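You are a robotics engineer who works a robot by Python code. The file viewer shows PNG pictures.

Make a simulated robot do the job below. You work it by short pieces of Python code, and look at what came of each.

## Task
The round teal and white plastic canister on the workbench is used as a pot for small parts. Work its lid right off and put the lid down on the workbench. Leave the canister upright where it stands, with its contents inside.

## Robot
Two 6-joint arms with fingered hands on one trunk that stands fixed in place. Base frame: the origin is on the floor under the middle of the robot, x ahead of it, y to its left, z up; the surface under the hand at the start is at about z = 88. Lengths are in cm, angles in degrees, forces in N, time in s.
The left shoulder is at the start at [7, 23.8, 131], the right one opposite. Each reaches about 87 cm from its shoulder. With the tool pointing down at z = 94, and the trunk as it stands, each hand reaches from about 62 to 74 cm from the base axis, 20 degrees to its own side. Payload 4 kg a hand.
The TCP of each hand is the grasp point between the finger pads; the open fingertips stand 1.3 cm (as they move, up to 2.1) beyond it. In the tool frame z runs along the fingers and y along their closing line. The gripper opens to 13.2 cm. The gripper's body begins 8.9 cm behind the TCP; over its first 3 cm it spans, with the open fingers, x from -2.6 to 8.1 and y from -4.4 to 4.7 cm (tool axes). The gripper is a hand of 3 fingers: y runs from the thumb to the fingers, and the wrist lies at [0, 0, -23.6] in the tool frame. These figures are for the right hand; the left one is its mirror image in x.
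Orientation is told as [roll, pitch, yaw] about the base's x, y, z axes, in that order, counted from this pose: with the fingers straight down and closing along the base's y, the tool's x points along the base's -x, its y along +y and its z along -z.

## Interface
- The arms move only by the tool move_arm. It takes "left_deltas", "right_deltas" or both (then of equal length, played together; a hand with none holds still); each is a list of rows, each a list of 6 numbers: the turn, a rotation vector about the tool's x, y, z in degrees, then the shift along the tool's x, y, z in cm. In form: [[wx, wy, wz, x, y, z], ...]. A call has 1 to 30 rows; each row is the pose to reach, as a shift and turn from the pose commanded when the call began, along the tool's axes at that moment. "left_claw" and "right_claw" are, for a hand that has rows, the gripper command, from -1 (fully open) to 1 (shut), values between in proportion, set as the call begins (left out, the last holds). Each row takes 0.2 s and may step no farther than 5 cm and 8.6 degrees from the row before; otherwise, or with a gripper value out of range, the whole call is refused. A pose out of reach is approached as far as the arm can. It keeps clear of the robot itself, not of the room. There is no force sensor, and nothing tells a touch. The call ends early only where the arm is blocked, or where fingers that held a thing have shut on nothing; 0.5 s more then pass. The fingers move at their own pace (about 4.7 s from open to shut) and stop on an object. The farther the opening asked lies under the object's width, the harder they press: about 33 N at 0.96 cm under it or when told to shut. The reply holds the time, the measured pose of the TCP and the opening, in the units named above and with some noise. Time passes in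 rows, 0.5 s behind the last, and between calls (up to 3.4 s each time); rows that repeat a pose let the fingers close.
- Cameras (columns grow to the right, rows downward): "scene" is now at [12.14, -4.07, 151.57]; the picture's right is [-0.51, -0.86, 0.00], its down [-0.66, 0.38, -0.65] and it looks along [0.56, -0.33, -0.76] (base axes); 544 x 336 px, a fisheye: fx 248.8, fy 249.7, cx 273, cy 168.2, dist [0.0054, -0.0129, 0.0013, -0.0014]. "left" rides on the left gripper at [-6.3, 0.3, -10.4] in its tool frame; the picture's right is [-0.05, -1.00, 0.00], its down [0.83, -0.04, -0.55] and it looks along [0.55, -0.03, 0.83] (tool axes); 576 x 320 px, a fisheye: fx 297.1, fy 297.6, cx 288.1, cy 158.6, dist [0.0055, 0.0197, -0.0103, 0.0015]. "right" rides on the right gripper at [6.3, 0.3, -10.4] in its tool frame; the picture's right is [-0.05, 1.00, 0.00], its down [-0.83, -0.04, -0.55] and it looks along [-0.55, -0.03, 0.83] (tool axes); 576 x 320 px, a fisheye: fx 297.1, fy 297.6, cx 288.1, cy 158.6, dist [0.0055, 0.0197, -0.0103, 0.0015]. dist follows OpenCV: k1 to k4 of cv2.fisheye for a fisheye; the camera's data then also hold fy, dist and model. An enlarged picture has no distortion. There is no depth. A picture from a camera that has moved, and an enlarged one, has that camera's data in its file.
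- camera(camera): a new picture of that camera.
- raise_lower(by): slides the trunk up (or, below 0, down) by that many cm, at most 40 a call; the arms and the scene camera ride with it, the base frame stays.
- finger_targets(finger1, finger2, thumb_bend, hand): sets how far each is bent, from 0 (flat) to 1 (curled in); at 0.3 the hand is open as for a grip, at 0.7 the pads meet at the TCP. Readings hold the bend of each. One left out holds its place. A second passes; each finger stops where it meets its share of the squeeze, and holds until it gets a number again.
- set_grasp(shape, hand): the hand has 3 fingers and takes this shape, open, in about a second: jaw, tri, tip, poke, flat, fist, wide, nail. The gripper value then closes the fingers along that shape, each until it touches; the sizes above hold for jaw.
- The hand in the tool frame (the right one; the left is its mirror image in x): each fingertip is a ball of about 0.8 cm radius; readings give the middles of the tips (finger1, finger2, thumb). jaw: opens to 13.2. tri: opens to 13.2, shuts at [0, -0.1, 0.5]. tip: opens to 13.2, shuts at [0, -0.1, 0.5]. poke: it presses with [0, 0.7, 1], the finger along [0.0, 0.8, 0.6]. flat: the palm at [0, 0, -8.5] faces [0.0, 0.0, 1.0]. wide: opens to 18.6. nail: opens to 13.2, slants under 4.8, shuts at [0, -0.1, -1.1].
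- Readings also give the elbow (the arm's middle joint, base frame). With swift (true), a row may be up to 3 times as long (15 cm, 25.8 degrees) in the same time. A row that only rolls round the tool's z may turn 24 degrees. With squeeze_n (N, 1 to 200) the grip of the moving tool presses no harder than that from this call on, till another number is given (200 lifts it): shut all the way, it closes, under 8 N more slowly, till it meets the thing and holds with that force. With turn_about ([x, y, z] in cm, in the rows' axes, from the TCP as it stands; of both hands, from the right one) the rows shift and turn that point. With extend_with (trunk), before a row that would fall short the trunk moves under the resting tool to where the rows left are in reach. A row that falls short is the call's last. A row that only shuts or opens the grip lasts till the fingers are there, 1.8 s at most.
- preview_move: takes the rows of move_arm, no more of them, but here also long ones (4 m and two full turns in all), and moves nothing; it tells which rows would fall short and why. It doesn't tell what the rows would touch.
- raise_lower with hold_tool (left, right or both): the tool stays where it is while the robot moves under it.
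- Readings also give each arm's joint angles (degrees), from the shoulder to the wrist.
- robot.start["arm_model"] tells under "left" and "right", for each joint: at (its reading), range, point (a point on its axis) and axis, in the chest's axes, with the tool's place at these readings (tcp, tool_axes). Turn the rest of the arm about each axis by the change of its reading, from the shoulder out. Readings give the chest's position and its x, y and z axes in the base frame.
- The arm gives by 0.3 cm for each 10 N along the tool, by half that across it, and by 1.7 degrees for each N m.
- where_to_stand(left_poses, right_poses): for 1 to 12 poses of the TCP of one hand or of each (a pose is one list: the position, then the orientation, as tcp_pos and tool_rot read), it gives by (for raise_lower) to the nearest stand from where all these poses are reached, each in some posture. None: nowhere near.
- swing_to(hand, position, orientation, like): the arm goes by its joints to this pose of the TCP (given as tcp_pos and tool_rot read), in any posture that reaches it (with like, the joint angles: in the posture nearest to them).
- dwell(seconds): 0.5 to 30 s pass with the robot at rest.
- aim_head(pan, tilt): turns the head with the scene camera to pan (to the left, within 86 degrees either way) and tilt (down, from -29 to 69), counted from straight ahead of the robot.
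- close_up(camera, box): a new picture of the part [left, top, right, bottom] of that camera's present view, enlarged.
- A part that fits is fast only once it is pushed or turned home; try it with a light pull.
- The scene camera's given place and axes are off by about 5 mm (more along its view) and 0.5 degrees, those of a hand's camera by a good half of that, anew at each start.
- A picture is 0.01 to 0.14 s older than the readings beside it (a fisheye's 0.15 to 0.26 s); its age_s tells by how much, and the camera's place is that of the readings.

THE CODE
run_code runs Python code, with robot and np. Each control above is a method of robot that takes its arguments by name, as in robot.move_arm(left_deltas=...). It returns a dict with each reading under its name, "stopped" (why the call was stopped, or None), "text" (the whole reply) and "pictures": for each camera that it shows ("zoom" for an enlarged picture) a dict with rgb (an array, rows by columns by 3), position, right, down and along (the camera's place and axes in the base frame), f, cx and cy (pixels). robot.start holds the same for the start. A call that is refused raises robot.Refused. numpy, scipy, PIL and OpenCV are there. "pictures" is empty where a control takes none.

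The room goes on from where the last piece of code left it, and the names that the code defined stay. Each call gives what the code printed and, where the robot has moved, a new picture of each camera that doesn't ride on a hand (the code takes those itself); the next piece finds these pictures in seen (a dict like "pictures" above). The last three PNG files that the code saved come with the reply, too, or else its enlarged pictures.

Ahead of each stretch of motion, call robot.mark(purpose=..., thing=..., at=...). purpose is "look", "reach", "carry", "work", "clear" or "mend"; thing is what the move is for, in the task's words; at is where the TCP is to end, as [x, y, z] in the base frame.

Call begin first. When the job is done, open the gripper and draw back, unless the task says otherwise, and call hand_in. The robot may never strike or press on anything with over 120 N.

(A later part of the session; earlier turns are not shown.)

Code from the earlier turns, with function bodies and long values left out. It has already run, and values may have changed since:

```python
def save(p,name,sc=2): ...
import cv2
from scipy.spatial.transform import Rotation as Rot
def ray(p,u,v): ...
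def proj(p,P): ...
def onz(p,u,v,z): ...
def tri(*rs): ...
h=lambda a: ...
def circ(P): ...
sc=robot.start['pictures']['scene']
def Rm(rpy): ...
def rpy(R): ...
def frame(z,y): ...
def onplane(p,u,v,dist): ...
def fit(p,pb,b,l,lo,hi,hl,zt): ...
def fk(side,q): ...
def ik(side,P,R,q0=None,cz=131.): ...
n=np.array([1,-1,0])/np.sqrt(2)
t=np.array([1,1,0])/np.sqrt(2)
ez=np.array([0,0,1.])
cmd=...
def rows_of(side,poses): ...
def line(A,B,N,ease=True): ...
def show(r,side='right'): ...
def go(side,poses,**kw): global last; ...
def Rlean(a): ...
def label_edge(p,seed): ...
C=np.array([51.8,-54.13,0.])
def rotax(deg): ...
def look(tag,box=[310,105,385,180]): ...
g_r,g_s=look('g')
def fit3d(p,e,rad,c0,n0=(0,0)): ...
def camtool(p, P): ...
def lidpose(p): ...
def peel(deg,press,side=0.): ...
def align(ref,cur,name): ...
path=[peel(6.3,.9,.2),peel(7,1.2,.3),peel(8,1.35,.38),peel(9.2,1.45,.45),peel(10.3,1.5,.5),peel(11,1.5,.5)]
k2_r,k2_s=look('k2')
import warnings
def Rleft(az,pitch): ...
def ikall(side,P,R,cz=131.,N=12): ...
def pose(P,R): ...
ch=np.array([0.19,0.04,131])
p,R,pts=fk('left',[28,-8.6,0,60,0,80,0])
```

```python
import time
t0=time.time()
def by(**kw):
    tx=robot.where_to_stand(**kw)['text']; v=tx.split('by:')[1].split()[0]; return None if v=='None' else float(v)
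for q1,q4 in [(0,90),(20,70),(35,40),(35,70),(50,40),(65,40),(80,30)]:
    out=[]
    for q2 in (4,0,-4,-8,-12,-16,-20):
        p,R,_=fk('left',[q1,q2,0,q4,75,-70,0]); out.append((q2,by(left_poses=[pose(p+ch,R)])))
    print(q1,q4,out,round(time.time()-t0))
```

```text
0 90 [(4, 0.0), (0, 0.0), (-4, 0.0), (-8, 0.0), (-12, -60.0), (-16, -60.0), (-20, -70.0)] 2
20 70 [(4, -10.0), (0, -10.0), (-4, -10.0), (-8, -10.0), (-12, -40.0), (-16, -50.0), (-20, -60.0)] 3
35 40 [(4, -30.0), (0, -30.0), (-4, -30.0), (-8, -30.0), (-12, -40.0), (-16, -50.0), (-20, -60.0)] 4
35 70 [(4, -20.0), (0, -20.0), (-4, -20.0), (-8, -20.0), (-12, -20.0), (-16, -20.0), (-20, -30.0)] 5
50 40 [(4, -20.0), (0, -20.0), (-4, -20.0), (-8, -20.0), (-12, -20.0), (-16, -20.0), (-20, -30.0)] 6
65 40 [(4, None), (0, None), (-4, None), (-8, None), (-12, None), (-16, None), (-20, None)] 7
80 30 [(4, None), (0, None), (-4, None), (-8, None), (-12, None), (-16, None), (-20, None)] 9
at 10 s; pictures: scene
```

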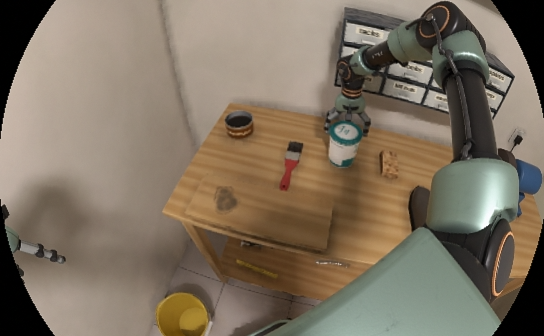

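```python
def prev(side,P,R):
    return robot.preview_move(**{side+'_deltas':rows_of(side,[(np.array(P,float),R)])})['text']
for q in [[20,0,0,70,75,-70,0],[20,-12,0,70,75,-70,0],[35,-14,0,50,75,-70,0],[50,-18,0,45,75,-70,0],[65,-20,0,40,75,-70,0]]:
    p,R,_=fk('left',q); print(q,p+ch,rpy(R)); print('   ',prev('left',p+ch,R))
for P,o in [([63,-16,103],[2,-5,0]),([66,-12,103],[2,-5,-20]),([58,-10,106],[22,-15,0])]:
    print(P,o,ikall('right',np.array(P,float),Rm(o),N=25)); print('   ',prev('right',P,Rm(o)))
```

```text
[20, 0, 0, 70, 75, -70, 0] [60.45  2.37 93.31] [ 20.36 -75.02 -90.35]
    left hand would fall short: row 1 (row 1: joint 2 at its end (1 is at the shoulder); short by 28.5 cm and 65.0 degrees; another posture of the arm reaches the last pose; with extend_with the robot looks for a place from which the rows are in reach)
left fingertips at the last pose, as now bent (base frame): [[67.5, 4.0, 95.1], [67.5, 4.6, 92.8], [53.5, -0.5, 92.7]]
[20, -12, 0, 70, 75, -70, 0] [58.51 -8.35 98.6 ] [  27.6   -86.24 -101.66]
    left hand would fall short: row 1 (row 1: joint 2 at its end (1 is at the shoulder); short by 37.9 cm and 82.0 degrees; the last pose is in reach with the trunk moved by 10.0 cm; with extend_with the robot looks for a place from which the rows are in reach)
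left fingertips at the last pose, as now bent (base frame): [[65.7, -6.9, 100.1], [65.7, -6.8, 97.7], [51.3, -10.8, 98.5]]
[35, -14, 0, 50, 75, -70, 0] [ 62.52 -12.53 100.26] [-28.62 -84.66 -50.47]
    left hand would fall short: row 1 (row 1: joint 2 at its end (1 is at the shoulder); short by 46.6 cm and 92.0 degrees; another posture of the arm reaches the last pose; with extend_with the robot looks for a place from which the rows are in reach)
left fingertips at the last pose, as now bent (base frame): [[69.9, -11.7, 101.2], [69.7, -11.6, 98.8], [55.2, -14.4, 100.7]]
[50, -18, 0, 45, 75, -70, 0] [ 66.17 -17.05 113.94] [  81.51  -82.74 -164.02]
    left hand would fall short: row 1 (row 1: joint 2 at its end (1 is at the shoulder); short by 51.7 cm and 104.0 degrees; another posture of the arm reaches the last pose; with extend_with the robot looks for a place from which the rows are in reach)
left fingertips at the last pose, as now bent (base frame): [[73.3, -16.7, 116.2], [73.6, -16.6, 113.8], [58.8, -18.4, 113.2]]
[65, -20, 0, 40, 75, -70, 0] [ 67.48 -19.6  126.98] [  89.22  -72.58 -174.14]
    left hand would fall short: row 1 (row 1: joint 2 at its end (1 is at the shoulder); short by 56.8 cm and 114.0 degrees; another posture of the arm reaches the last pose; with extend_with the robot looks for a place from which the rows are in reach)
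left fingertips at the last pose, as now bent (base frame): [[74.1, -19.5, 130.5], [74.8, -19.4, 128.2], [60.3, -20.6, 124.9]]
[63, -16, 103] [2, -5, 0] []
    right hand would fall short: row 1 (row 1: joint 2 at its end (1 is at the shoulder); short by 34.0 cm and 39.0 degrees; the last pose is in reach with the trunk moved by 5.0 cm; with extend_with the robot looks for a place from which the rows are in reach)
right fingertips at the last pose, as now bent (base frame): [[62.1, -10.0, 102.6], [64.5, -10.1, 102.8], [63.3, -22.1, 102.2]]
[66, -12, 103] [2, -5, -20] [(array([  55.,  -13.,    0.,   60.,   -9., -110.,  -63.]), array([ 34., -16., 116.]))]
    right hand would fall short: row 1 (row 1: joint 2 at its end (1 is at the shoulder); short by 39.2 cm and 24.0 degrees; another posture of the arm reaches the last pose; with extend_with the robot looks for a place from which the rows are in reach)
right fingertips at the last pose, as now bent (base frame): [[67.2, -6.0, 102.6], [69.5, -6.9, 102.8], [64.3, -17.8, 102.2]]
[58, -10, 106] [22, -15, 0] []
    right hand would fall short: row 1 (row 1: joint 2 at its end (1 is at the shoulder); short by 34.5 cm and 45.0 degrees; the last pose is in reach with the trunk moved by 5.0 cm; with extend_with the robot looks for a place from which the rows are in reach)
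right fingertips at the last pose, as now bent (base frame): [[56.6, -4.3, 107.5], [59.0, -4.4, 108.0], [59.0, -15.5, 103.3]]
at 10 s; pictures: scene
```

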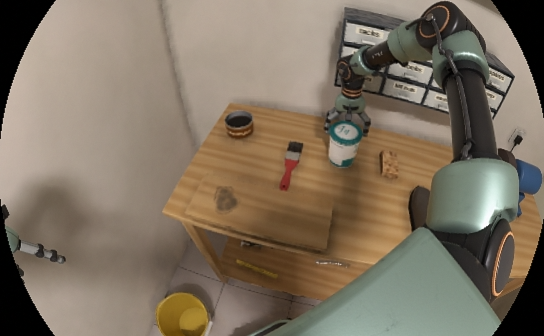

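```python
path=[peel(9,1.15,.42),peel(6,.7,.32),peel(3.5,.3,.25),peel(2.4,-.1,.2),peel(2.4,-.6,.2),peel(2.4,-1.2,.2),peel(2.4,-1.6,.2)]
robot.mark(purpose='work',thing='lid of the teal and white canister',at=[float(v) for v in path[-1][0]])
r=go('right',path)
k3_r,k3_s=look('k3'); lidpose(k3_r)
```

```text
t 11.4 stopped None {'tcp_pos': [51.88, -54.32, 102.88], 'tool_rot': [-0.2, -5.2, -45.1], 'width': 9.91, 'shape': 'jaw', 'bend': [0.39, 0.39, 0.4], 'fingertips': [[1.17, 5.93, 0.52], [-1.2, 5.94, 0.43], [-0.04, -6.07, 0.43]], 'joint angles': [-44.5, 133.2, 0.0, 81.5, -46.0, 47.6, 130.0], 'elbow': [24.7, -46.86, 144.35]} chest [0.37, -0.14, 130.87]
cmd [ 51.61 -54.22 102.99] [ -0.4   -5.   -44.97]
label [ 51.61 -54.25 102.57] tilt t,n [0.63 0.23] err 0.04 tool [ 0.2  -0.01  0.3 ] [ -5.37   0.46 -57.04]
at 12 s; pictures: scene, k3_r.png, k3_s.png
```

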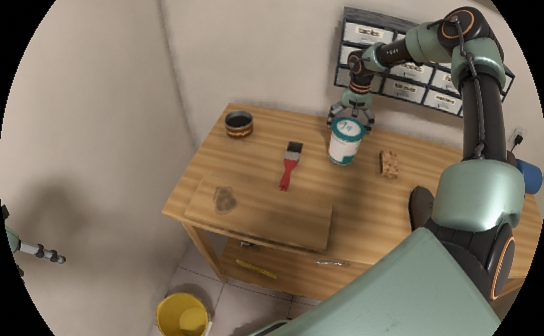

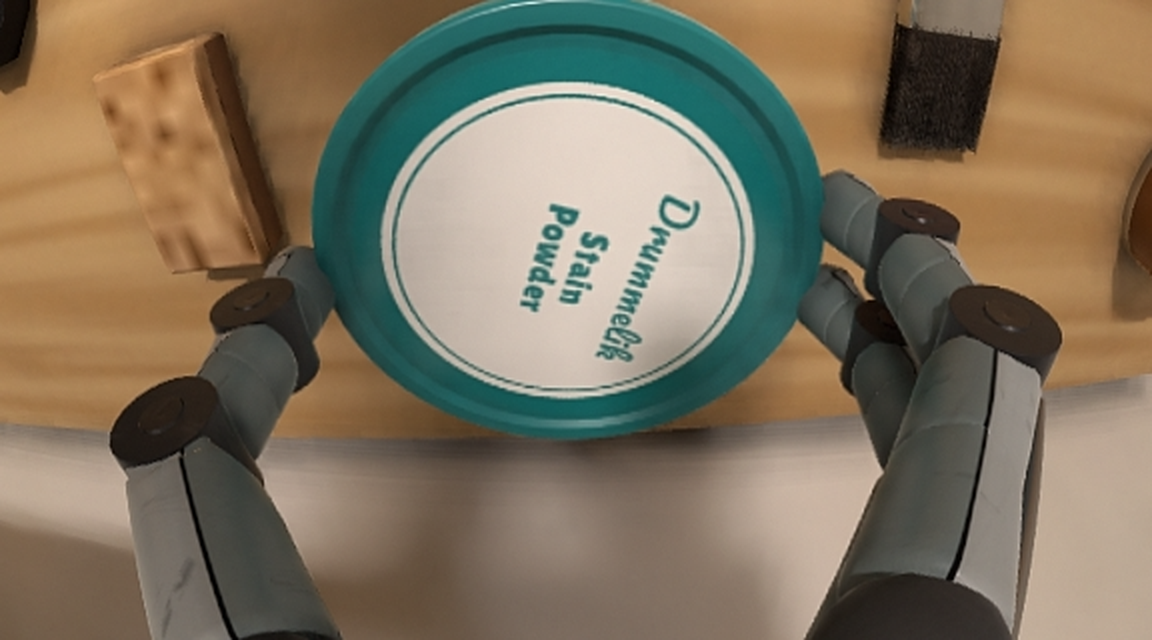

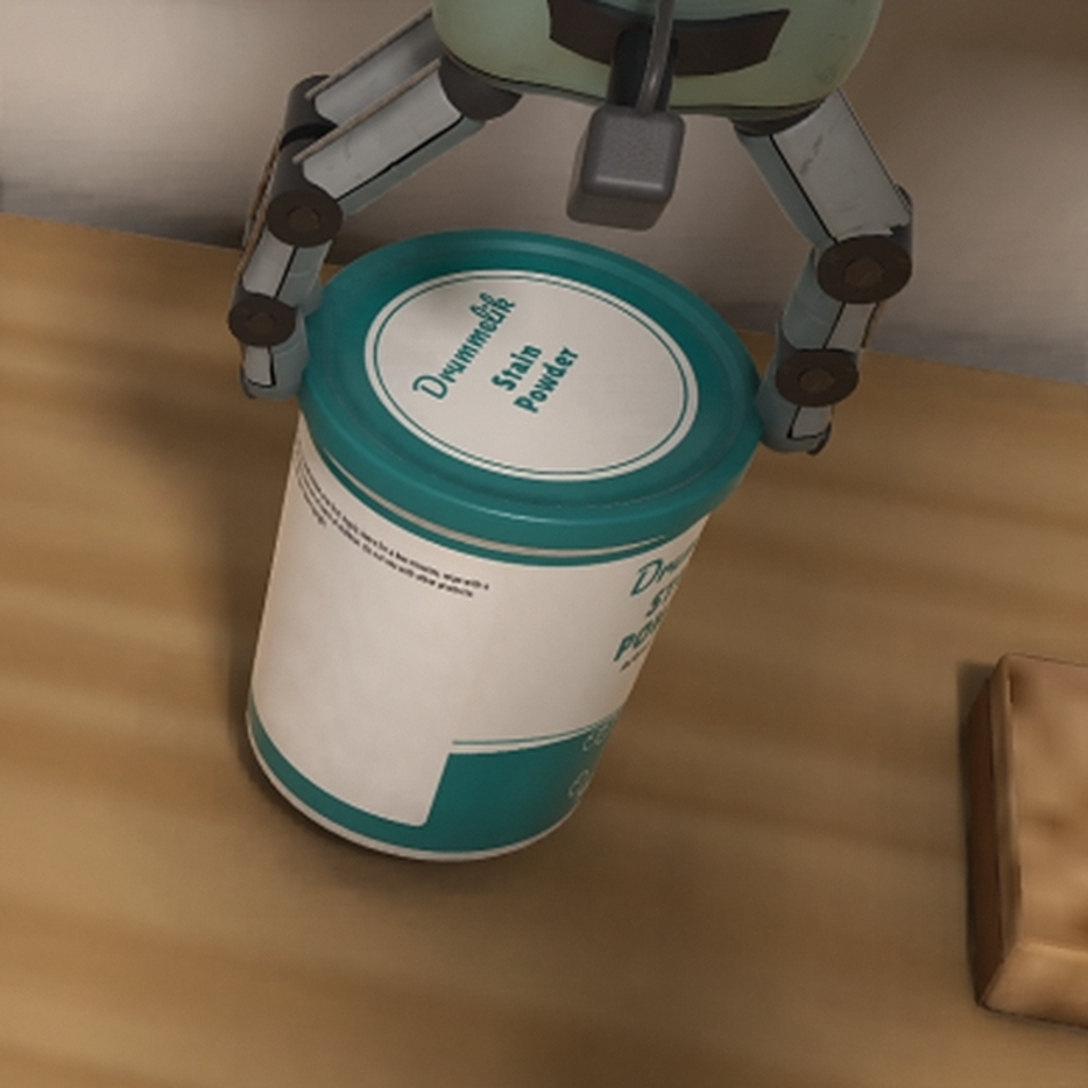

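```python
print('room corner t',[ (onplane(sc,u/3,v/3,23.5)@t).round(1) for u,v in [(482,5),(520,230),(575,420)]])
print('left wall foot',[(onz(p0_left,h(u),h(v),0).round(0),(onz(p0_left,h(u),h(v),0)@t).round(1)) for u,v in [(75,155),(240,70),(400,8)]])
print('right cam wall foot',[(onz(p0_right,h(u),h(v),0)@t).round(1) for u,v in [(1015,30),(950,125)]])
print('board corner',tri(ray(sc,996/3,600/3),ray(p0_right,h(545),h(96))),tri(ray(sc,618/3,522/3),ray(p0_right,h(856),h(392))))
print('board at 89.5',[onz(sc,u/3,v/3,89.5) for u,v in [(996,600),(975,752),(556,642),(618,522)]])
def okpose(side,P,R):
    tx=prev(side,P,R); return ('another posture of the arm reaches' in tx) or ('every row is in reach' in tx)
for q1,q4 in [(0,80),(15,60),(25,50),(35,40),(45,40),(55,40)]:
    out=[]
    for q2 in (-8,-10,-12,-14,-16,-18,-20,-22):
        p,R,_=fk('left',[q1,q2,0,q4,75,-70,0]); o=okpose('left',p+ch,R); out.append((q2,int(o)))
        if not o: break
    print(q1,q4,out)
```

```text
room corner t [np.float64(75.3), np.float64(77.2), np.float64(76.8)]
left wall foot [(array([ 10., 173.,   0.]), np.float64(129.5)), (array([ 27., 112.,   0.]), np.float64(98.6)), (array([39., 73.,  0.]), np.float64(78.6))]
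right cam wall foot [np.float64(76.2), np.float64(83.5)]
board corner (array([ 38.08, -39.95,  89.45]), [0.13, 0.13]) (array([ 68.  , -10.78,  88.27]), [0.07, 0.07])
board at 89.5 [array([ 37.93, -39.96,  89.5 ]), array([ 25.98, -28.32,  89.5 ]), array([55.62,  0.54, 89.5 ]), array([ 66.82, -10.64,  89.5 ])]
0 80 [(-8, 1), (-10, 0)]
15 60 [(-8, 1), (-10, 0)]
25 50 [(-8, 1), (-10, 1), (-12, 0)]
35 40 [(-8, 1), (-10, 1), (-12, 1), (-14, 1), (-16, 0)]
45 40 [(-8, 1), (-10, 1), (-12, 1), (-14, 1), (-16, 1), (-18, 0)]
55 40 [(-8, 1), (-10, 1), (-12, 1), (-14, 1), (-16, 1), (-18, 1), (-20, 0)]
at 12 s; pictures: scene
```

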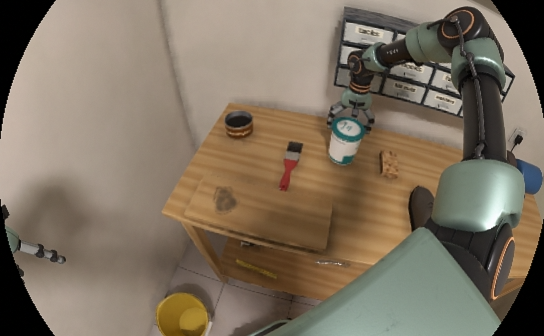

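```python
# canister frame in the right tool frame: origin at label centre, z up its axis
up_t=np.array([-5.1,0.3,-57.1]);up_t/=np.linalg.norm(up_t); c_t=np.array([0.2,0,0.3]); HC=12.5
Rup=Rm([-0.3,-5.1,0]); print(Rup@up_t)
def Rz(a): return Rot.from_euler('z',a,degrees=True).as_matrix()
def Rtilt(tx,ty): return Rot.from_rotvec(np.radians([-ty,tx,0])).as_matrix()  # top toward +x by tx, +y by ty
def j2min(q1): return np.interp(q1,[0,15,25,35,45,55,65],[-8,-8,-10,-14,-16,-18,-20])
def ikf(side,P,R,q0,cz=131.):
    ch=np.array([0.25,0.,cz]); idx=[0,1,3,4,5,6]; q=np.array(q0,float); m=robot.start['arm_model'][side]
    for it in range(60):
        p,r,pts,axs=fk2(side,q); e=np.r_[P-p-ch,20*cv2.Rodrigues(R@r.T)[0].ravel()]
        if np.linalg.norm(e)<2e-3: break
        J=np.array([np.r_[np.cross(axs[i],p-pts[i]),20*axs[i]] for i in idx]).T
        dq=np.degrees(np.linalg.solve(J.T@J+0.05*np.eye(6),J.T@e)); dq*=min(1,15/np.abs(dq).max()); q[idx]+=dq
    return q,float(np.linalg.norm(e))
_M={k:(np.array(v['axis']),np.array(v['point']),np.array(v['at']),np.array(v['tcp']),Rot.from_matrix(np.array(v['tool_axes']).T).as_matrix()) for k,v in robot.start['arm_model'].items()}
def fk2(side,q):
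    A,Pt,at,tcp,ta=_M[side]; R=np.eye(3);T=np.zeros(3);pts=[];axs=[]
    for i in range(7):
        pts.append(R@Pt[i]+T);axs.append(R@A[i])
        if i!=2:
            S=cv2.Rodrigues(A[i]*np.radians(q[i]-at[i]))[0]; T=T+R@(Pt[i]-S@Pt[i]); R=R@S
    return R@tcp+T,R@ta,np.array(pts),np.array(axs)
def meet(x,cz,zl,yaw=-35,pitch=8):
    X,Y,tx,ty,az=x; Q=Rtilt(tx,ty); L=np.array([X,Y,zl]); up=Q@ez
    Rr=Q@Rz(yaw)@Rup; Pr=L-Rr@c_t; Rl=Q@Rleft(az,pitch); Pl=L-6.5*up+0.5*Rl[:,2]
    qr,e1=ikf('right',Pr,Rr,[55,-13,0,60,-9,-110,-50],cz); qr2,e2=ikf('right',Pr+2.5*up,Rr,qr,cz); ql,e3=ikf('left',Pl,Rl,[35,-12,0,45,75,-65,0],cz)
    mg=[qr[1]-j2min(qr[0]),(115-abs(qr2[5]))/1.5,(qr[3]-20)/5,ql[1]-j2min(ql[0]),(ql[3]-20)/5]
    return min(mg)-5*(e1+e2+e3),qr,qr2,ql,(Pr,Rr),(Pl,Rl)
from scipy.optimize import minimize
for cz,zl,tm in [(131,106,0),(131,106,8),(136,108,0),(136,108,8),(141,110,0),(141,110,8),(146,114,8)]:
    f=lambda v:-meet([v[0],v[1],tm*np.cos(v[2]/10),tm*np.sin(v[2]/10),-78],cz,zl)[0]
    o=minimize(f,[60,-11,-20],method='Nelder-Mead',options=dict(maxfev=150)); v=o.x; x=[v[0],v[1],tm*np.cos(v[2]/10),tm*np.sin(v[2]/10),-78]; m=meet(x,cz,zl)
    print(cz,zl,np.round(x,1),round(m[0],1),m[1].round(0),m[3].round(0))
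```

```text
[0.   0.01 1.  ]
131 106 [ 67.   -8.2  -0.   -0.  -78. ] 2.5 [  65.  -17.    0.   47.  -12. -109.  -44.] [ 46.  -9.   0.  33.  79. -69.  -8.]
131 106 [ 67.5  -8.4  -5.5  -5.8 -78. ] 2.7 [  59.  -16.    0.   58.   -8. -108.  -45.] [ 48.  -9.   0.  34.  74. -68. -11.]
136 108 [ 65.5  -9.7  -0.   -0.  -78. ] 1.6 [  57.  -17.    0.   55.  -14. -110.  -46.] [ 46. -10.   0.  28.  80. -67. -14.]
136 108 [ 66.   -9.8  -5.2  -6.1 -78. ] 2.3 [  52.  -15.    0.   65.   -8. -108.  -47.] [ 46. -10.   0.  32.  74. -66. -14.]
141 110 [ 63.6 -11.4  -0.   -0.  -78. ] 0.8 [  50.  -16.    0.   64.  -15. -111.  -49.] [ 44. -12.   0.  24.  82. -65. -19.]
141 110 [ 64.5  -7.9   7.2  -3.5 -78. ] 3.4 [  61.  -16.    0.   43.   -7. -108.  -43.] [ 40.  -9.   0.  37.  74. -70.  -3.]
146 114 [ 64.4  -8.2   4.1  -6.8 -78. ] 3.2 [  55.  -15.    0.   52.   -5. -107.  -44.] [ 40.  -9.   0.  36.  71. -68.  -6.]
at 12 s; pictures: none, as the robot has not moved
```

```python
ang=np.linspace(0,2*np.pi,12,endpoint=False); u1=np.cross(up_t,[0,1,0]);u1/=np.linalg.norm(u1);u2=np.cross(up_t,u1)
ring=np.outer(np.cos(ang),u1)+np.outer(np.sin(ang),u2)
can_t=np.vstack([c_t+5.5*ring,c_t-HC*up_t+4.6*ring]); hand_t=np.array([[0,8.4,-3],[0,-8.4,-3],[8.1,0,-10],[4.5,0,-24],[-4.5,0,-24],[0,4.5,-24],[0,-4.5,-24]])
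def evalswing(qa,qb,cz,N=11,verbose=False):
    ch=np.array([0.25,0,cz]); qa=np.array(qa,float);qb=np.array(qb,float); pa=fk2('right',qa)[0]+ch;pb=fk2('right',qb)[0]+ch; T=[];Z=[];Nn=[];Dv=[]
    for u in np.linspace(0,1,N):
        p,R,pts,_=fk2('right',qa+(qb-qa)*u);p=p+ch; W=p+can_t@R.T; Hh=p+hand_t@R.T
        T.append(np.degrees(np.arccos(np.clip((R@up_t)[2],-1,1))));Z.append(W[:,2].min());Nn.append(((np.vstack([W,Hh])-C)@n).max())
        d=pb-pa; k=np.clip((p-pa)@d/max(d@d,1e-6),0,1); Dv.append(np.linalg.norm(p-pa-k*d))
        if verbose: print(round(u,1),'tcp',p.round(0),'tilt',round(T[-1]),'low',round(Z[-1],1),'n',round(Nn[-1],1),'dev',round(Dv[-1],1),'g_tool',(R.T@-ez).round(2),'elbow',(pts[3]+ch).round(0))
    return max(T),min(Z),max(Nn),max(Dv)
ins=lambda v:np.r_[v[:2],0,v[2:]]
for cz in (131,137,143):
    def f(v):
        qa=ins(np.r_[v[:5],150]);qb=ins(np.r_[v[5:],-20]); T,Z,Nn,Dv=evalswing(qa,qb,cz,9)
        return T+5*max(0,93.5-Z)+3*max(0,Nn-2)+3*max(0,Dv-17)
    bd=[(-60,60),(108,143),(40,128),(-160,160),(15,110),(-60,60),(0,72),(40,128),(-160,160),(-110,-20)]
    o=minimize(f,[-30,140,120,-40,30,0,70,120,70,-80],method='Powell',bounds=bd,options=dict(maxfev=2500))
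    print(cz,o.x.round(0),round(o.fun,1))
# two-step variant
for cz,PA in [(131,[39,-36,107]),(137,[39,-37,107]),(140,[39,-37,107])]:
    RA=Rz(-20)@Rup; qa,e=ikf('right',np.array(PA,float),RA,[-30,140,0,120,-40,40,140],cz); qb=qa.copy();qb[4]+=180;qb[5]*=-1;qb[6]-=180
    print(cz,qa.round(0),e,evalswing(qa,qb,cz))
```

```text
131 [-36. 108. 128.  -2.  15.   6.  45. 124.  84. -76.] 68.0
137 [-44. 131. 128.  17.  15.  -2.  72. 122.  65. -97.] 46.0
143 [-46. 143. 117.  16.  22. -14.  72. 128.  82. -86.] 41.5
131 [-16. 125.   0. 130. -79.  53. 154.] 5.444219735004093e-06 (np.float64(52.421432656627715), np.float64(94.13603348885925), np.float64(-6.417187585965699), np.float64(21.13976817205106))
137 [-28. 123.   0. 128. -89.  46. 158.] 0.00030221462963029335 (np.float64(45.58574618765708), np.float64(94.03726445754891), np.float64(-8.043855865553827), np.float64(18.58431985352233))
140 [-35. 127.   0. 127. -93.  39. 162.] 0.0004760699816651653 (np.float64(38.642357050848155), np.float64(93.87623714424318), np.float64(-10.112859241902278), np.float64(15.916654118844589))
at 12 s; pictures: none, as the robot has not moved
```

```python
CZ=141.
lh=hand_t*[-1,1,1]; lh=np.vstack([lh,[[0,8.3,1.3],[0,-8.3,1.3],[2,8.3,1.3],[-2,8.3,1.3]]])
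def evalleft(qa,qb,cz):
    ch=np.array([0.25,0,cz]); qa=np.array(qa,float);qb=np.array(qb,float)
    for u in np.linspace(0,1,11):
        p,R,pts,_=fk2('left',qa+(qb-qa)*u);p=p+ch;W=p+lh@R.T
        print(round(u,1),'tcp',p.round(0),'tmax',(W@t).max().round(0),'nmax',((W-C)@n).max().round(0),'zmin',W[:,2].min().round(0),'elbow',(pts[3]+ch).round(0))
qL=[-22,6,0,118,75,-70,0]
evalleft(last['left_joint angles'],qL,131)
best=[]
for X in range(38,48):
  for Y in range(-43,-32):
    RA=Rz(-35)@Rup; PA=np.array([X,Y,106.]); qa,e=ikf('right',PA,RA,[-40,140,0,112,-60,35,140],CZ)
    if qa[1]<=143.5 and qa[6]<166 and e<.01: best.append((round(qa[5],1),X,Y,qa.round(0).tolist()))
print(sorted(best)[:5])
for name,P,yaw in [('B2',[56,-36,108],-35),('mid',[62,-23,111],-35),('lid down',[63,-27,89.6],-40),('home',[51.8,-54.1,99],-45),('home up',[51.8,-54.1,105],-45)]:
    print(name,ikf('right',np.array(P,float),Rz(yaw)@Rup,[30,20,0,70,20,-105,-30],CZ)[0].round(0))
for x,zl in [([65,-9.5,0,0,-80],113),([65,-9,2,-4,-80],113),([65,-9,3,-5,-80],112)]:
    m=meet(x,CZ,zl); print(x,zl,round(m[0],1),m[1].round(0),m[2].round(0),m[3].round(0))
```

```text
0.0 tcp [ 41.  36. 115.] tmax 62.0 nmax -66.0 zmin 114.0 elbow [ 15.  45. 154.]
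0.1 tcp [ 44.  29. 114.] tmax 61.0 nmax -57.0 zmin 109.0 elbow [ 14.  50. 148.]
0.2 tcp [ 48.  25. 116.] tmax 62.0 nmax -52.0 zmin 108.0 elbow [ 13.  54. 142.]
0.3 tcp [ 53.  25. 118.] tmax 63.0 nmax -52.0 zmin 110.0 elbow [ 11.  55. 135.]
0.4 tcp [ 56.  29. 117.] tmax 68.0 nmax -54.0 zmin 111.0 elbow [  9.  56. 128.]
0.5 tcp [ 57.  33. 112.] tmax 72.0 nmax -53.0 zmin 106.0 elbow [  7.  54. 121.]
0.6 tcp [ 56.  35. 105.] tmax 70.0 nmax -54.0 zmin 100.0 elbow [  5.  51. 114.]
0.7 tcp [53. 32. 96.] tmax 62.0 nmax -54.0 zmin 89.0 elbow [  3.  47. 109.]
0.8 tcp [48. 24. 90.] tmax 56.0 nmax -52.0 zmin 83.0 elbow [  1.  41. 105.]
0.9 tcp [42. 14. 89.] tmax 47.0 nmax -50.0 zmin 84.0 elbow [ -1.  34. 102.]
1.0 tcp [37.  5. 94.] tmax 43.0 nmax -46.0 zmin 92.0 elbow [ -2.  27. 100.]
[(np.float64(27.0), 45, -39, [-47.0, 143.0, 0.0, 112.0, -70.0, 27.0, 162.0]), (np.float64(27.5), 46, -40, [-47.0, 143.0, 0.0, 109.0, -66.0, 27.0, 157.0]), (np.float64(28.0), 47, -41, [-48.0, 143.0, 0.0, 106.0, -62.0, 28.0, 152.0]), (np.float64(28.1), 44, -39, [-45.0, 141.0, 0.0, 114.0, -75.0, 28.0, 165.0]), (np.float64(28.4), 45, -40, [-46.0, 141.0, 0.0, 111.0, -71.0, 28.0, 161.0])]
B2 [  33.   18.    0.   89.   14. -118.  -57.]
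mid [  45.   -3.    0.   76.   -6. -117.  -56.]
lid down [ 41.   2.   0.  44.  -2. -81. -51.]
home [ 24.  40.   0.  71.  33. -95. -58.]
home up [  27.   43.    0.   77.   36. -103.  -55.]
[65, -9.5, 0, 0, -80] 113 0.8 [  56.  -17.    0.   57.  -15. -111.  -46.] [  58.  -17.    0.   58.  -14. -114.  -46.] [ 47. -10.   0.  26.  80. -69. -15.]
[65, -9, 2, -4, -80] 113 0.8 [  58.  -16.    0.   55.   -9. -111.  -45.] [  60.  -16.    0.   55.   -8. -114.  -45.] [ 43. -10.   0.  36.  73. -71.  -5.]
[65, -9, 3, -5, -80] 112 1.5 [  58.  -15.    0.   53.   -7. -110.  -45.] [  60.  -15.    0.   53.   -6. -113.  -45.] [ 43. -10.   0.  34.  73. -70.  -6.]
at 12 s; pictures: none, as the robot has not moved
```

```python
qa0=np.array(last['left_joint angles'])
def lcost(v):
    qb=ins(v); ch=np.array([0.25,0,131]); tm=[];zs=[];ps=[]
    for u in np.linspace(0,1,13):
        p,R,pts,_=fk2('left',qa0+(qb-qa0)*u);p=p+ch;tm.append(((p+lh@R.T)@t).max());zs.append(p[2]);ps.append(p)
    ang_=np.degrees(np.linalg.norm(cv2.Rodrigues(R.T@Rleft(-78,10))[0]))
    return 8*max(0,max(tm)-64)+5*max(0,min(zs[0],zs[-1])-min(zs)-2)+np.linalg.norm(np.diff(ps,axis=0),axis=1).sum()+np.linalg.norm(p-[62,3,97])+0.3*ang_
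o=minimize(lcost,[-25,15,128,75,-80,0],method='Powell',bounds=[(-45,10),(6,60),(100,134),(0,130),(-100,-35),(-70,50)]); qL=ins(o.x).round(0); print(qL,o.fun); evalleft(qa0,qL,131)
p,R,_,_=fk2('left',qL); PL0=p+[0.25,0,131]; RL0=R; print(PL0,R,prev('left',PL0,R))
for zl,tm in [(110,6),(110,9),(112,9),(112,12)]:
    f=lambda v:-meet([v[0],v[1],tm*np.cos(v[2]/10),tm*np.sin(v[2]/10),-80],CZ,zl,pitch=14)[0]
    o=minimize(f,[65,-9,-8],method='Nelder-Mead',options=dict(maxfev=200)); v=o.x; x=[v[0],v[1],tm*np.cos(v[2]/10),tm*np.sin(v[2]/10),-80]; m=meet(x,CZ,zl,pitch=14)
    print(zl,np.round(x,1),round(m[0],1),m[1].round(0),m[2].round(0),m[3].round(0))
```

```text
[-17.  33.   0. 134.  63. -38.  50.] 78.10283509834767
0.0 tcp [ 41.  36. 115.] tmax 62.0 nmax -66.0 zmin 114.0 elbow [ 15.  45. 154.]
0.1 tcp [ 42.  29. 114.] tmax 60.0 nmax -58.0 zmin 109.0 elbow [ 14.  49. 150.]
0.2 tcp [ 44.  24. 115.] tmax 60.0 nmax -53.0 zmin 108.0 elbow [ 13.  52. 145.]
0.3 tcp [ 47.  21. 118.] tmax 58.0 nmax -51.0 zmin 111.0 elbow [ 12.  54. 139.]
0.4 tcp [ 49.  20. 120.] tmax 58.0 nmax -51.0 zmin 115.0 elbow [ 11.  56. 134.]
0.5 tcp [ 52.  22. 120.] tmax 60.0 nmax -52.0 zmin 113.0 elbow [  9.  56. 128.]
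0.6 tcp [ 53.  24. 119.] tmax 61.0 nmax -51.0 zmin 113.0 elbow [  8.  55. 122.]
0.7 tcp [ 54.  25. 116.] tmax 58.0 nmax -51.0 zmin 108.0 elbow [  6.  53. 117.]
0.8 tcp [ 53.  23. 112.] tmax 59.0 nmax -52.0 zmin 104.0 elbow [  5.  50. 112.]
0.9 tcp [ 51.  20. 109.] tmax 58.0 nmax -51.0 zmin 103.0 elbow [  3.  46. 108.]
1.0 tcp [ 48.  15. 108.] tmax 53.0 nmax -50.0 zmin 106.0 elbow [  2.  41. 104.]
[ 47.75  15.15 107.7 ] [[-0.03  0.69  0.73]
 [ 0.3   0.7  -0.65]
 [-0.95  0.2  -0.23]] left hand would fall short: row 1 (row 1: joint 3 at its end (1 is at the shoulder); short by 12.4 cm and 49.0 degrees; another posture of the arm reaches the last pose; with extend_with the robot looks for a place from which the rows are in reach)
left fingertips at the last pose, as now bent (base frame): [[53.1, 19.6, 110.3], [53.1, 20.3, 108.0], [42.8, 9.6, 106.2]]
110 [ 64.8  -8.5   3.7  -4.7 -80. ] 3.0 [  57.  -15.    0.   50.   -7. -108.  -44.] [  59.  -15.    0.   51.   -7. -111.  -44.] [ 43. -10.   0.  35.  66. -70.  -2.]
110 [ 65.   -7.3   5.4  -7.2 -80. ] 3.8 [  59.  -15.    0.   46.   -3. -107.  -43.] [  62.  -15.    0.   46.   -3. -109.  -43.] [ 42.  -9.   0.  39.  63. -72.   2.]
112 [ 65.8  -6.5   5.3  -7.3 -80. ] 4.3 [  64.  -15.    0.   41.   -3. -106.  -42.] [  66.  -15.    0.   41.   -2. -109.  -42.] [ 43.  -8.   0.  41.  62. -74.   5.]
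112 [ 66.2  -5.7   3.7 -11.4 -80. ] 4.6 [  62.  -15.    0.   44.    1. -105.  -41.] [  64.  -14.    0.   45.    2. -108.  -41.] [ 44.  -8.   0.  43.  58. -75.   6.]
at 12 s; pictures: scene
```

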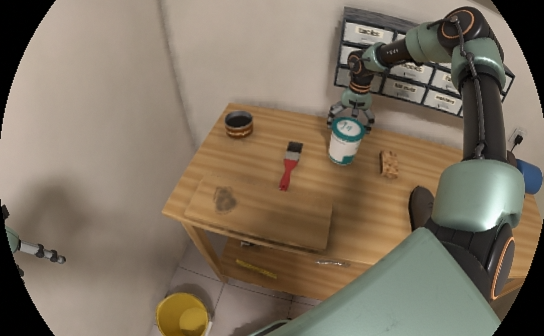

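```python
def swing(side,P,R,like):
    global last
    r=robot.swing_to(hand=side,position=[float(v) for v in P],orientation=[float(v) for v in rpy(R)],like=[float(v) for v in like]); last=r; cmd[side]=[np.array(P,float),R.copy()]; show(r,side); print('cmd',P,rpy(R)); 
    if r['stopped']: print(r['text'])
    return r
robot.mark(purpose='reach',thing='teal and white canister',at=[float(v) for v in PL0])
r=swing('left',PL0,RL0,qL); show(r,'right')
k4_r,k4_s=look('k4'); lidpose(k4_r)
```

```text
t 17.4 stopped None {'tcp_pos': [47.66, 15.1, 107.8], 'tool_rot': [41.3, -72.3, -84.5], 'width': 13.19, 'shape': 'jaw', 'bend': [0.3, 0.3, 0.3], 'fingertips': [[-1.26, 7.4, 0.53], [1.21, 7.42, 0.48], [0.08, -7.57, 0.44]], 'joint angles': [-57.1, 145.3, 0.0, 134.7, 118.1, 66.8, 54.6], 'elbow': [30.59, 42.09, 142.75]} chest [0.41, -0.15, 130.87]
cmd [ 47.75  15.15 107.7 ] [ 41.32 -72.24 -84.51]
t 17.4 stopped None {'tcp_pos': [51.85, -54.4, 102.81], 'tool_rot': [-0.3, -5.1, -45.1], 'width': 9.91, 'shape': 'jaw', 'bend': [0.39, 0.39, 0.4], 'fingertips': [[1.17, 5.93, 0.52], [-1.2, 5.94, 0.43], [-0.04, -6.07, 0.43]], 'joint angles': [-44.5, 133.1, 0.0, 81.5, -46.1, 47.6, 130.0], 'elbow': [24.66, -47.09, 144.45]} chest [0.41, -0.15, 130.87]
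label [ 51.61 -54.27 102.54] tilt t,n [0.64 0.29] err 0.05 tool [ 0.2  -0.01  0.3 ] [ -5.43   0.46 -57.04]
at 18 s; pictures: scene, k4_r.png, k4_s.png
```

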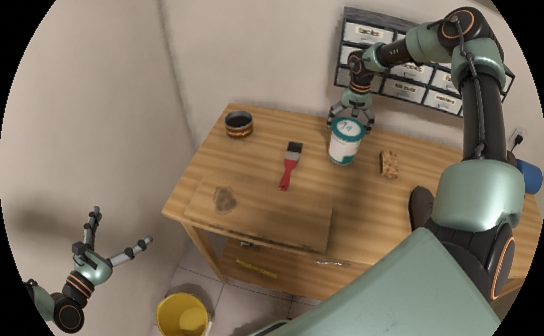

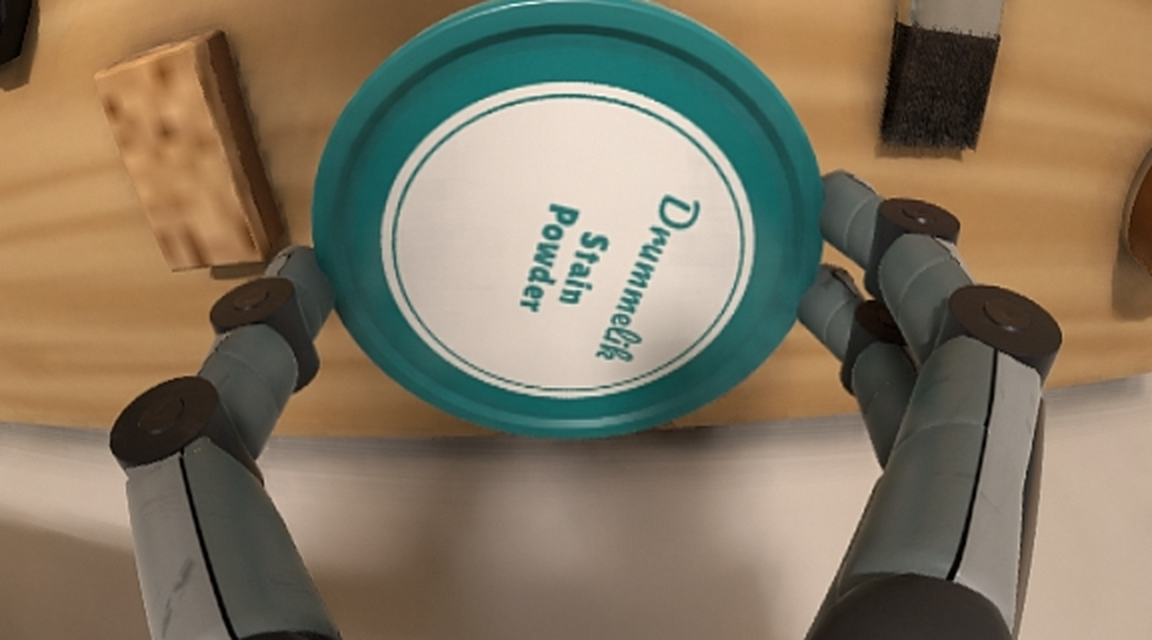

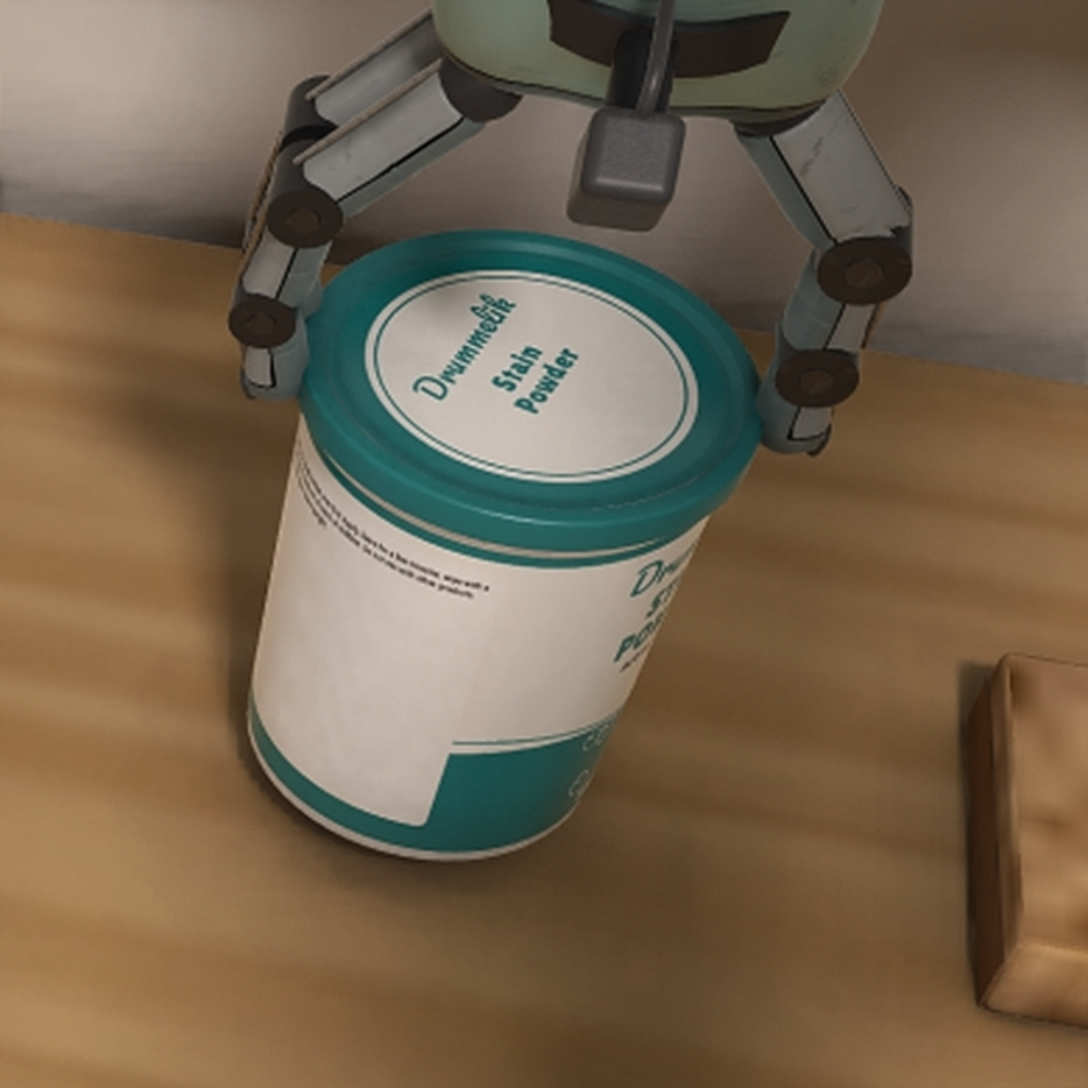

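```python
print(last['text'])
print(ikall('left',PL0,RL0,N=40))
import inspect
try: print(robot.swing_to.__doc__)
except Exception as e: print(e)
```

```text
time: 17.4
left_tcp_pos: [47.66, 15.1, 107.8]
left_tool_rot: [41.3, -72.3, -84.5]
left_width: 13.19
left_shape: jaw
left_bend: [0.3, 0.3, 0.3]
left_fingertips: [[-1.26, 7.4, 0.53], [1.21, 7.42, 0.48], [0.08, -7.57, 0.44]]
left_joint angles: [-57.1, 145.3, 0.0, 134.7, 118.1, 66.8, 54.6]
left_elbow: [30.59, 42.09, 142.75]
right_tcp_pos: [51.85, -54.4, 102.81]
right_tool_rot: [-0.3, -5.1, -45.1]
right_width: 9.91
right_shape: jaw
right_bend: [0.39, 0.39, 0.4]
right_fingertips: [[1.17, 5.93, 0.52], [-1.2, 5.94, 0.43], [-0.04, -6.07, 0.43]]
right_joint angles: [-44.5, 133.1, 0.0, 81.5, -46.1, 47.6, 130.0]
right_elbow: [24.66, -47.09, 144.45]
trunk travel left (down, up): [-75.5, 18.5]
chest position: [0.41, -0.15, 130.87]
chest axes: [[1.0, 0.0, -0.0031], [0.0, 1.0, 0.001], [0.0031, -0.001, 1.0]]
head pan, tilt: [-30.4, 49.4]
[(array([ -17.,   33.,    0.,  134., -117.,   38., -130.]), array([  2.,  41., 104.])), (array([-17.,  33.,   0., 134.,  63., -38.,  50.]), array([  2.,  41., 104.])), (array([ -58.,  147.,    0.,  134.,  -61.,  -68., -124.]), array([ 31.,  41., 143.]))]
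None
at 18 s; pictures: none, as the robot has not moved
```

```python
qa0=np.array(last['left_joint angles'])
res=[]
for x0 in ([-25,15,128,75,-80,0],[-10,10,110,90,-50,0],[-35,20,125,110,-40,0],[10,0,90,80,-70,0]):
    o=minimize(lcost,x0,method='Powell',bounds=[(-45,40),(-4,26),(60,130),(0,130),(-100,-35),(-6,6)]); res.append((o.fun,ins(o.x).round(0))); print(res[-1])
qL=min(res,key=lambda a:a[0])[1]; evalleft(qa0,qL,131)
p,R,_,_=fk2('left',qL); PL1=p+[0.25,0,131]; RL1=R; print(PL1,R,prev('left',PL1,R)); print(ikall('left',PL1,RL1,N=40))
```

```text
(np.float64(50.596765263618835), array([ -4.,  26.,   0., 130.,  64., -65.,   6.]))
(np.float64(50.57812539785737), array([ -9.,  26.,   0., 128.,  68., -56.,   6.]))
(np.float64(52.24247217530424), array([-16.,  26.,   0., 125.,  80., -45.,   6.]))
(np.float64(54.62971565419974), array([ -3.,  26.,   0., 116.,  86., -61.,   6.]))
0.0 tcp [ 47.  15. 108.] tmax 53.0 nmax -50.0 zmin 106.0 elbow [ 31.  42. 143.]
0.1 tcp [ 48.  18. 109.] tmax 55.0 nmax -52.0 zmin 106.0 elbow [ 26.  47. 142.]
0.2 tcp [ 48.  19. 109.] tmax 56.0 nmax -53.0 zmin 106.0 elbow [ 21.  51. 140.]
0.3 tcp [ 48.  21. 109.] tmax 57.0 nmax -54.0 zmin 105.0 elbow [ 16.  54. 137.]
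0.4 tcp [ 47.  22. 108.] tmax 57.0 nmax -54.0 zmin 104.0 elbow [ 12.  56. 133.]
0.5 tcp [ 47.  22. 108.] tmax 57.0 nmax -54.0 zmin 103.0 elbow [  8.  56. 127.]
0.6 tcp [ 47.  22. 107.] tmax 57.0 nmax -54.0 zmin 102.0 elbow [  5.  55. 122.]
0.7 tcp [ 47.  21. 106.] tmax 56.0 nmax -53.0 zmin 101.0 elbow [  4.  52. 116.]
0.8 tcp [ 47.  19. 105.] tmax 54.0 nmax -51.0 zmin 100.0 elbow [  3.  48. 110.]
0.9 tcp [ 48.  16. 105.] tmax 52.0 nmax -49.0 zmin 99.0 elbow [  4.  43. 106.]
1.0 tcp [ 48.  13. 105.] tmax 50.0 nmax -46.0 zmin 99.0 elbow [  6.  38. 102.]
[ 48.13  13.   105.06] [[ 0.42  0.69  0.59]
 [ 0.64  0.24 -0.73]
 [-0.65  0.68 -0.34]] left hand would fall short: row 1 (row 1: joint 2 at its end (1 is at the shoulder); short by 2.3 cm and 24.0 degrees; another posture of the arm reaches the last pose; with extend_with the robot looks for a place from which the rows are in reach)
left fingertips at the last pose, as now bent (base frame): [[53.1, 13.6, 110.7], [54.1, 15.2, 109.1], [43.1, 10.9, 99.8]]
[(array([ -9.,  26.,   0., 128.,  68., -56.,   6.]), array([  6.,  38., 102.]))]
at 18 s; pictures: scene
```

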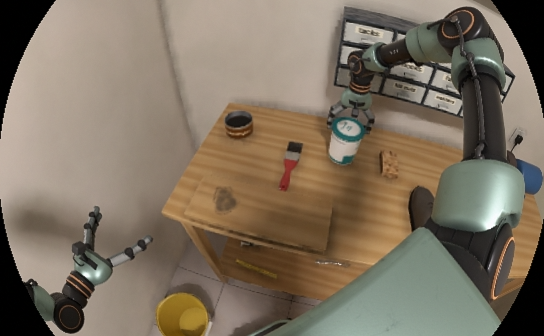

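```python
qL=np.array([0,10,0,112,72,-66,2.]); evalleft(qa0,qL,131)
p,R,_,_=fk2('left',qL); PL1=p+[0.25,0,131]; RL1=R
ok=True
for u in np.linspace(0,1,21):
    p,R,_,_=fk2('left',qa0+(qL-qa0)*u); W=p+[0.25,0,131]+lh@R.T; ok&=(W@t).max()<68 and W[:,2].min()>94
print(ok,PL1,RL1)
if ok:
    robot.mark(purpose='reach',thing='teal and white canister',at=[float(v) for v in PL1])
    try: r=swing('left',PL1,RL1,qL)
    except robot.Refused as e: print('refused',e)
```

```text
0.0 tcp [ 47.  15. 108.] tmax 53.0 nmax -50.0 zmin 106.0 elbow [ 31.  42. 143.]
0.1 tcp [ 49.  19. 109.] tmax 57.0 nmax -52.0 zmin 106.0 elbow [ 26.  48. 142.]
0.2 tcp [ 50.  22. 109.] tmax 60.0 nmax -54.0 zmin 106.0 elbow [ 20.  52. 140.]
0.3 tcp [ 51.  25. 109.] tmax 62.0 nmax -55.0 zmin 105.0 elbow [ 15.  55. 135.]
0.4 tcp [ 51.  27. 108.] tmax 64.0 nmax -56.0 zmin 104.0 elbow [ 10.  56. 130.]
0.5 tcp [ 51.  28. 106.] tmax 64.0 nmax -57.0 zmin 102.0 elbow [  6.  55. 124.]
0.6 tcp [ 51.  27. 104.] tmax 64.0 nmax -56.0 zmin 100.0 elbow [  4.  53. 117.]
0.7 tcp [ 52.  25. 102.] tmax 62.0 nmax -54.0 zmin 98.0 elbow [  4.  49. 111.]
0.8 tcp [ 52.  21. 101.] tmax 60.0 nmax -50.0 zmin 97.0 elbow [  5.  43. 105.]
0.9 tcp [ 52.  15. 101.] tmax 55.0 nmax -45.0 zmin 97.0 elbow [  7.  37. 102.]
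1.0 tcp [ 52.   8. 102.] tmax 52.0 nmax -40.0 zmin 98.0 elbow [10. 29. 99.]
True [ 51.86   8.01 102.36] [[ 0.33  0.81  0.48]
 [ 0.45  0.32 -0.84]
 [-0.83  0.49 -0.26]]
t 23.8 stopped None {'tcp_pos': [51.91, 7.93, 102.22], 'tool_rot': [62.1, -56.5, -126.2], 'width': 13.19, 'shape': 'jaw', 'bend': [0.3, 0.3, 0.3], 'fingertips': [[-1.26, 7.4, 0.53], [1.21, 7.42, 0.48], [0.08, -7.57, 0.44]], 'joint angles': [-0.3, 10.5, 0.0, 112.7, 72.4, -65.7, 2.6], 'elbow': [9.79, 29.69, 99.63]} chest [0.38, -0.19, 130.87]
cmd [ 51.86   8.01 102.36] [  62.34  -56.3  -126.42]
at 24 s; pictures: scene
```

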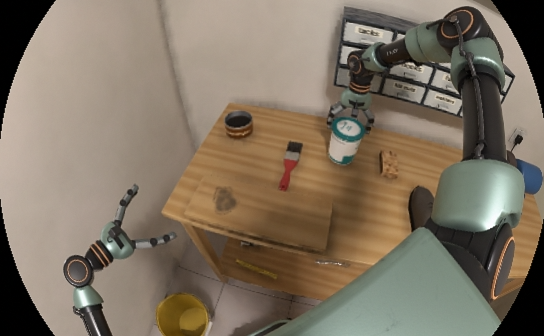

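```python
RG=np.array(robot.start['arm_model']['right']['range'])
def allsol(P,R,cz):
    out=[]
    for seed in ([-45,140,0,110,-70,30,160],[15,35,0,100,35,-110,-40]):
        q,e=ikf('right',np.array(P,float),R,seed,cz)
        for fl in (0,1):
            w=q.copy()
            if fl: w[4]+=180;w[5]*=-1;w[6]+=180
            w[[4,6]]=(w[[4,6]]+180)%360-180
            out.append((w,round(float(np.max(np.maximum(RG[:,0]-w,w-RG[:,1]))),1),round(e,2)))
    return out
PA=np.array([45,-39.3,106.5]);RA=Rz(-36)@Rup; qA=allsol(PA,RA,CZ)[0][0]; print('A',qA.round(0))
PB=np.array([45,-39.6,107]);RB=Rz(-54)@Rup
for w,v,e in allsol(PB,RB,CZ): print('B',w.round(0),'over limit',v,e,np.round(evalswing(qA,w,CZ),1))
qB=allsol(PB,RB,CZ)[1][0]
PC=np.array([61,-33,107.]);RC=Rz(-35)@Rup
for w,v,e in allsol(PC,RC,CZ): print('C',w.round(0),'over limit',v,e)
qC=allsol(PC,RC,CZ)[2][0]
print('A->B');evalswing(qA,qB,CZ,verbose=True)
print('B->C');evalswing(qB,qC,CZ,verbose=True)
print('A->C');evalswing(qA,qC,CZ,verbose=True)
```

```text
A [-45. 142.   0. 112. -70.  28. 162.]
B [-45. 143.   0. 111. -68.  30. 179.] over limit 6.7 0.0 [ 0.6 93.6 -9.8  0. ]
B [-45. 143.   0. 111. 112. -30.  -1.] over limit 0.0 0.0 [28.4 93.3 -2.5 11.9]
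B [  13.   37.    0.  111.   37. -118.  -24.] over limit 3.0 0.0 [83.1 93.6 22.4 32.4]
B [  13.   37.    0.  111. -143.  118.  156.] over limit 3.0 0.0 [ 5.3 93.1 -4.6 11.3]
C [-64. 169.   0.  75. -12.  37. 125.] over limit 22.3 0.0
C [-64. 169.   0.  75. 168. -37. -55.] over limit 22.3 0.0
C [  41.   11.    0.   75.    6. -112.  -59.] over limit 0.0 0.0
C [  41.   11.    0.   75. -174.  112.  121.] over limit 10.1 0.0
A->B
0.0 tcp [ 45. -39. 106.] tilt 1 low 93.6 n -10.0 dev 0.0 g_tool [0.09 0.01 1.  ] elbow [ 27. -44. 157.]
0.1 tcp [ 46. -35. 107.] tilt 9 low 93.3 n -12.4 dev 4.0 g_tool [ 0.01 -0.14  0.99] elbow [ 27. -43. 157.]
0.2 tcp [ 47. -33. 107.] tilt 17 low 93.9 n -12.9 dev 7.3 g_tool [ 0.   -0.28  0.96] elbow [ 27. -43. 157.]
0.3 tcp [ 50. -31. 108.] tilt 23 low 94.9 n -12.3 dev 9.7 g_tool [ 0.04 -0.39  0.92] elbow [ 27. -43. 157.]
0.4 tcp [ 53. -31. 109.] tilt 27 low 95.9 n -10.3 dev 11.3 g_tool [ 0.11 -0.46  0.88] elbow [ 27. -43. 157.]
0.5 tcp [ 54. -33. 110.] tilt 28 low 96.4 n -7.7 dev 11.9 g_tool [ 0.18 -0.47  0.86] elbow [ 27. -43. 157.]
0.6 tcp [ 55. -35. 110.] tilt 27 low 96.3 n -4.4 dev 11.4 g_tool [ 0.25 -0.43  0.87] elbow [ 27. -43. 157.]
0.7 tcp [ 54. -38. 109.] tilt 24 low 95.7 n -2.5 dev 9.9 g_tool [ 0.28 -0.35  0.89] elbow [ 27. -43. 157.]
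0.8 tcp [ 52. -40. 108.] tilt 18 low 94.8 n -2.8 dev 7.4 g_tool [ 0.28 -0.24  0.93] elbow [ 27. -43. 157.]
0.9 tcp [ 49. -40. 108.] tilt 10 low 94.2 n -5.6 dev 4.1 g_tool [ 0.22 -0.11  0.97] elbow [ 27. -43. 157.]
1.0 tcp [ 45. -40. 107.] tilt 1 low 94.1 n -9.8 dev 0.0 g_tool [0.09 0.01 1.  ] elbow [ 27. -43. 157.]
B->C
0.0 tcp [ 45. -40. 107.] tilt 1 low 94.1 n -9.8 dev 0.0 g_tool [0.09 0.01 1.  ] elbow [ 27. -43. 157.]
0.1 tcp [ 48. -46. 111.] tilt 6 low 97.4 n -3.0 dev 7.8 g_tool [ 0.19 -0.05  0.98] elbow [ 22. -48. 156.]
0.2 tcp [ 49. -52. 113.] tilt 12 low 99.7 n 3.4 dev 14.4 g_tool [ 0.28 -0.09  0.95] elbow [ 16. -52. 152.]
0.3 tcp [ 49. -57. 114.] tilt 17 low 100.4 n 8.1 dev 19.4 g_tool [ 0.36 -0.1   0.93] elbow [ 12. -55. 147.]
0.4 tcp [ 49. -61. 113.] tilt 19 low 99.5 n 11.1 dev 22.5 g_tool [ 0.4  -0.1   0.91] elbow [ 10. -56. 141.]
0.5 tcp [ 49. -62. 111.] tilt 20 low 97.1 n 12.3 dev 23.5 g_tool [ 0.41 -0.09  0.91] elbow [ 10. -55. 134.]
0.6 tcp [ 50. -61. 108.] tilt 18 low 94.0 n 11.8 dev 22.3 g_tool [ 0.38 -0.08  0.92] elbow [ 12. -52. 127.]
0.7 tcp [ 52. -58. 105.] tilt 14 low 91.2 n 9.9 dev 19.4 g_tool [ 0.32 -0.06  0.94] elbow [ 15. -48. 122.]
0.8 tcp [ 55. -51. 103.] tilt 9 low 89.8 n 6.6 dev 15.0 g_tool [ 0.25 -0.04  0.97] elbow [ 20. -43. 119.]
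0.9 tcp [ 58. -43. 104.] tilt 4 low 90.7 n 1.9 dev 8.6 g_tool [ 0.16 -0.02  0.99] elbow [ 25. -37. 118.]
1.0 tcp [ 61. -33. 107.] tilt 1 low 94.1 n -3.2 dev 0.0 g_tool [0.09 0.01 1.  ] elbow [ 30. -30. 119.]
A->C
0.0 tcp [ 45. -39. 106.] tilt 1 low 93.6 n -10.0 dev 0.0 g_tool [0.09 0.01 1.  ] elbow [ 27. -44. 157.]
0.1 tcp [ 54. -39. 113.] tilt 26 low 99.1 n -3.4 dev 6.7 g_tool [ 0.29 -0.39  0.87] elbow [ 21. -49. 155.]
0.2 tcp [ 62. -43. 122.] tilt 53 low 110.6 n 7.3 dev 17.7 g_tool [ 0.58 -0.59  0.56] elbow [ 16. -53. 152.]
0.3 tcp [ 65. -51. 131.] tilt 76 low 123.7 n 17.9 dev 30.2 g_tool [ 0.78 -0.6   0.17] elbow [ 12. -55. 147.]
0.4 tcp [ 64. -61. 137.] tilt 92 low 131.3 n 26.2 dev 40.2 g_tool [ 0.81 -0.57 -0.12] elbow [ 10. -56. 140.]
0.5 tcp [ 60. -70. 136.] tilt 97 low 130.9 n 30.3 dev 45.0 g_tool [ 0.79 -0.59 -0.19] elbow [ 10. -55. 133.]
0.6 tcp [ 56. -75. 130.] tilt 87 low 124.2 n 31.0 dev 43.8 g_tool [ 0.81 -0.58 -0.03] elbow [ 12. -52. 127.]
0.7 tcp [ 55. -73. 120.] tilt 68 low 110.8 n 29.0 dev 37.6 g_tool [ 0.85 -0.45  0.29] elbow [ 15. -48. 122.]
0.8 tcp [ 57. -64. 111.] tilt 45 low 98.5 n 22.2 dev 27.8 g_tool [ 0.74 -0.19  0.64] elbow [ 20. -43. 119.]
0.9 tcp [ 59. -50. 106.] tilt 21 low 92.3 n 10.8 dev 15.2 g_tool [0.45 0.02 0.9 ] elbow [ 25. -37. 118.]
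1.0 tcp [ 61. -33. 107.] tilt 1 low 94.1 n -3.2 dev 0.0 g_tool [0.09 0.01 1.  ] elbow [ 30. -30. 119.]
at 24 s; pictures: none, as the robot has not moved
```

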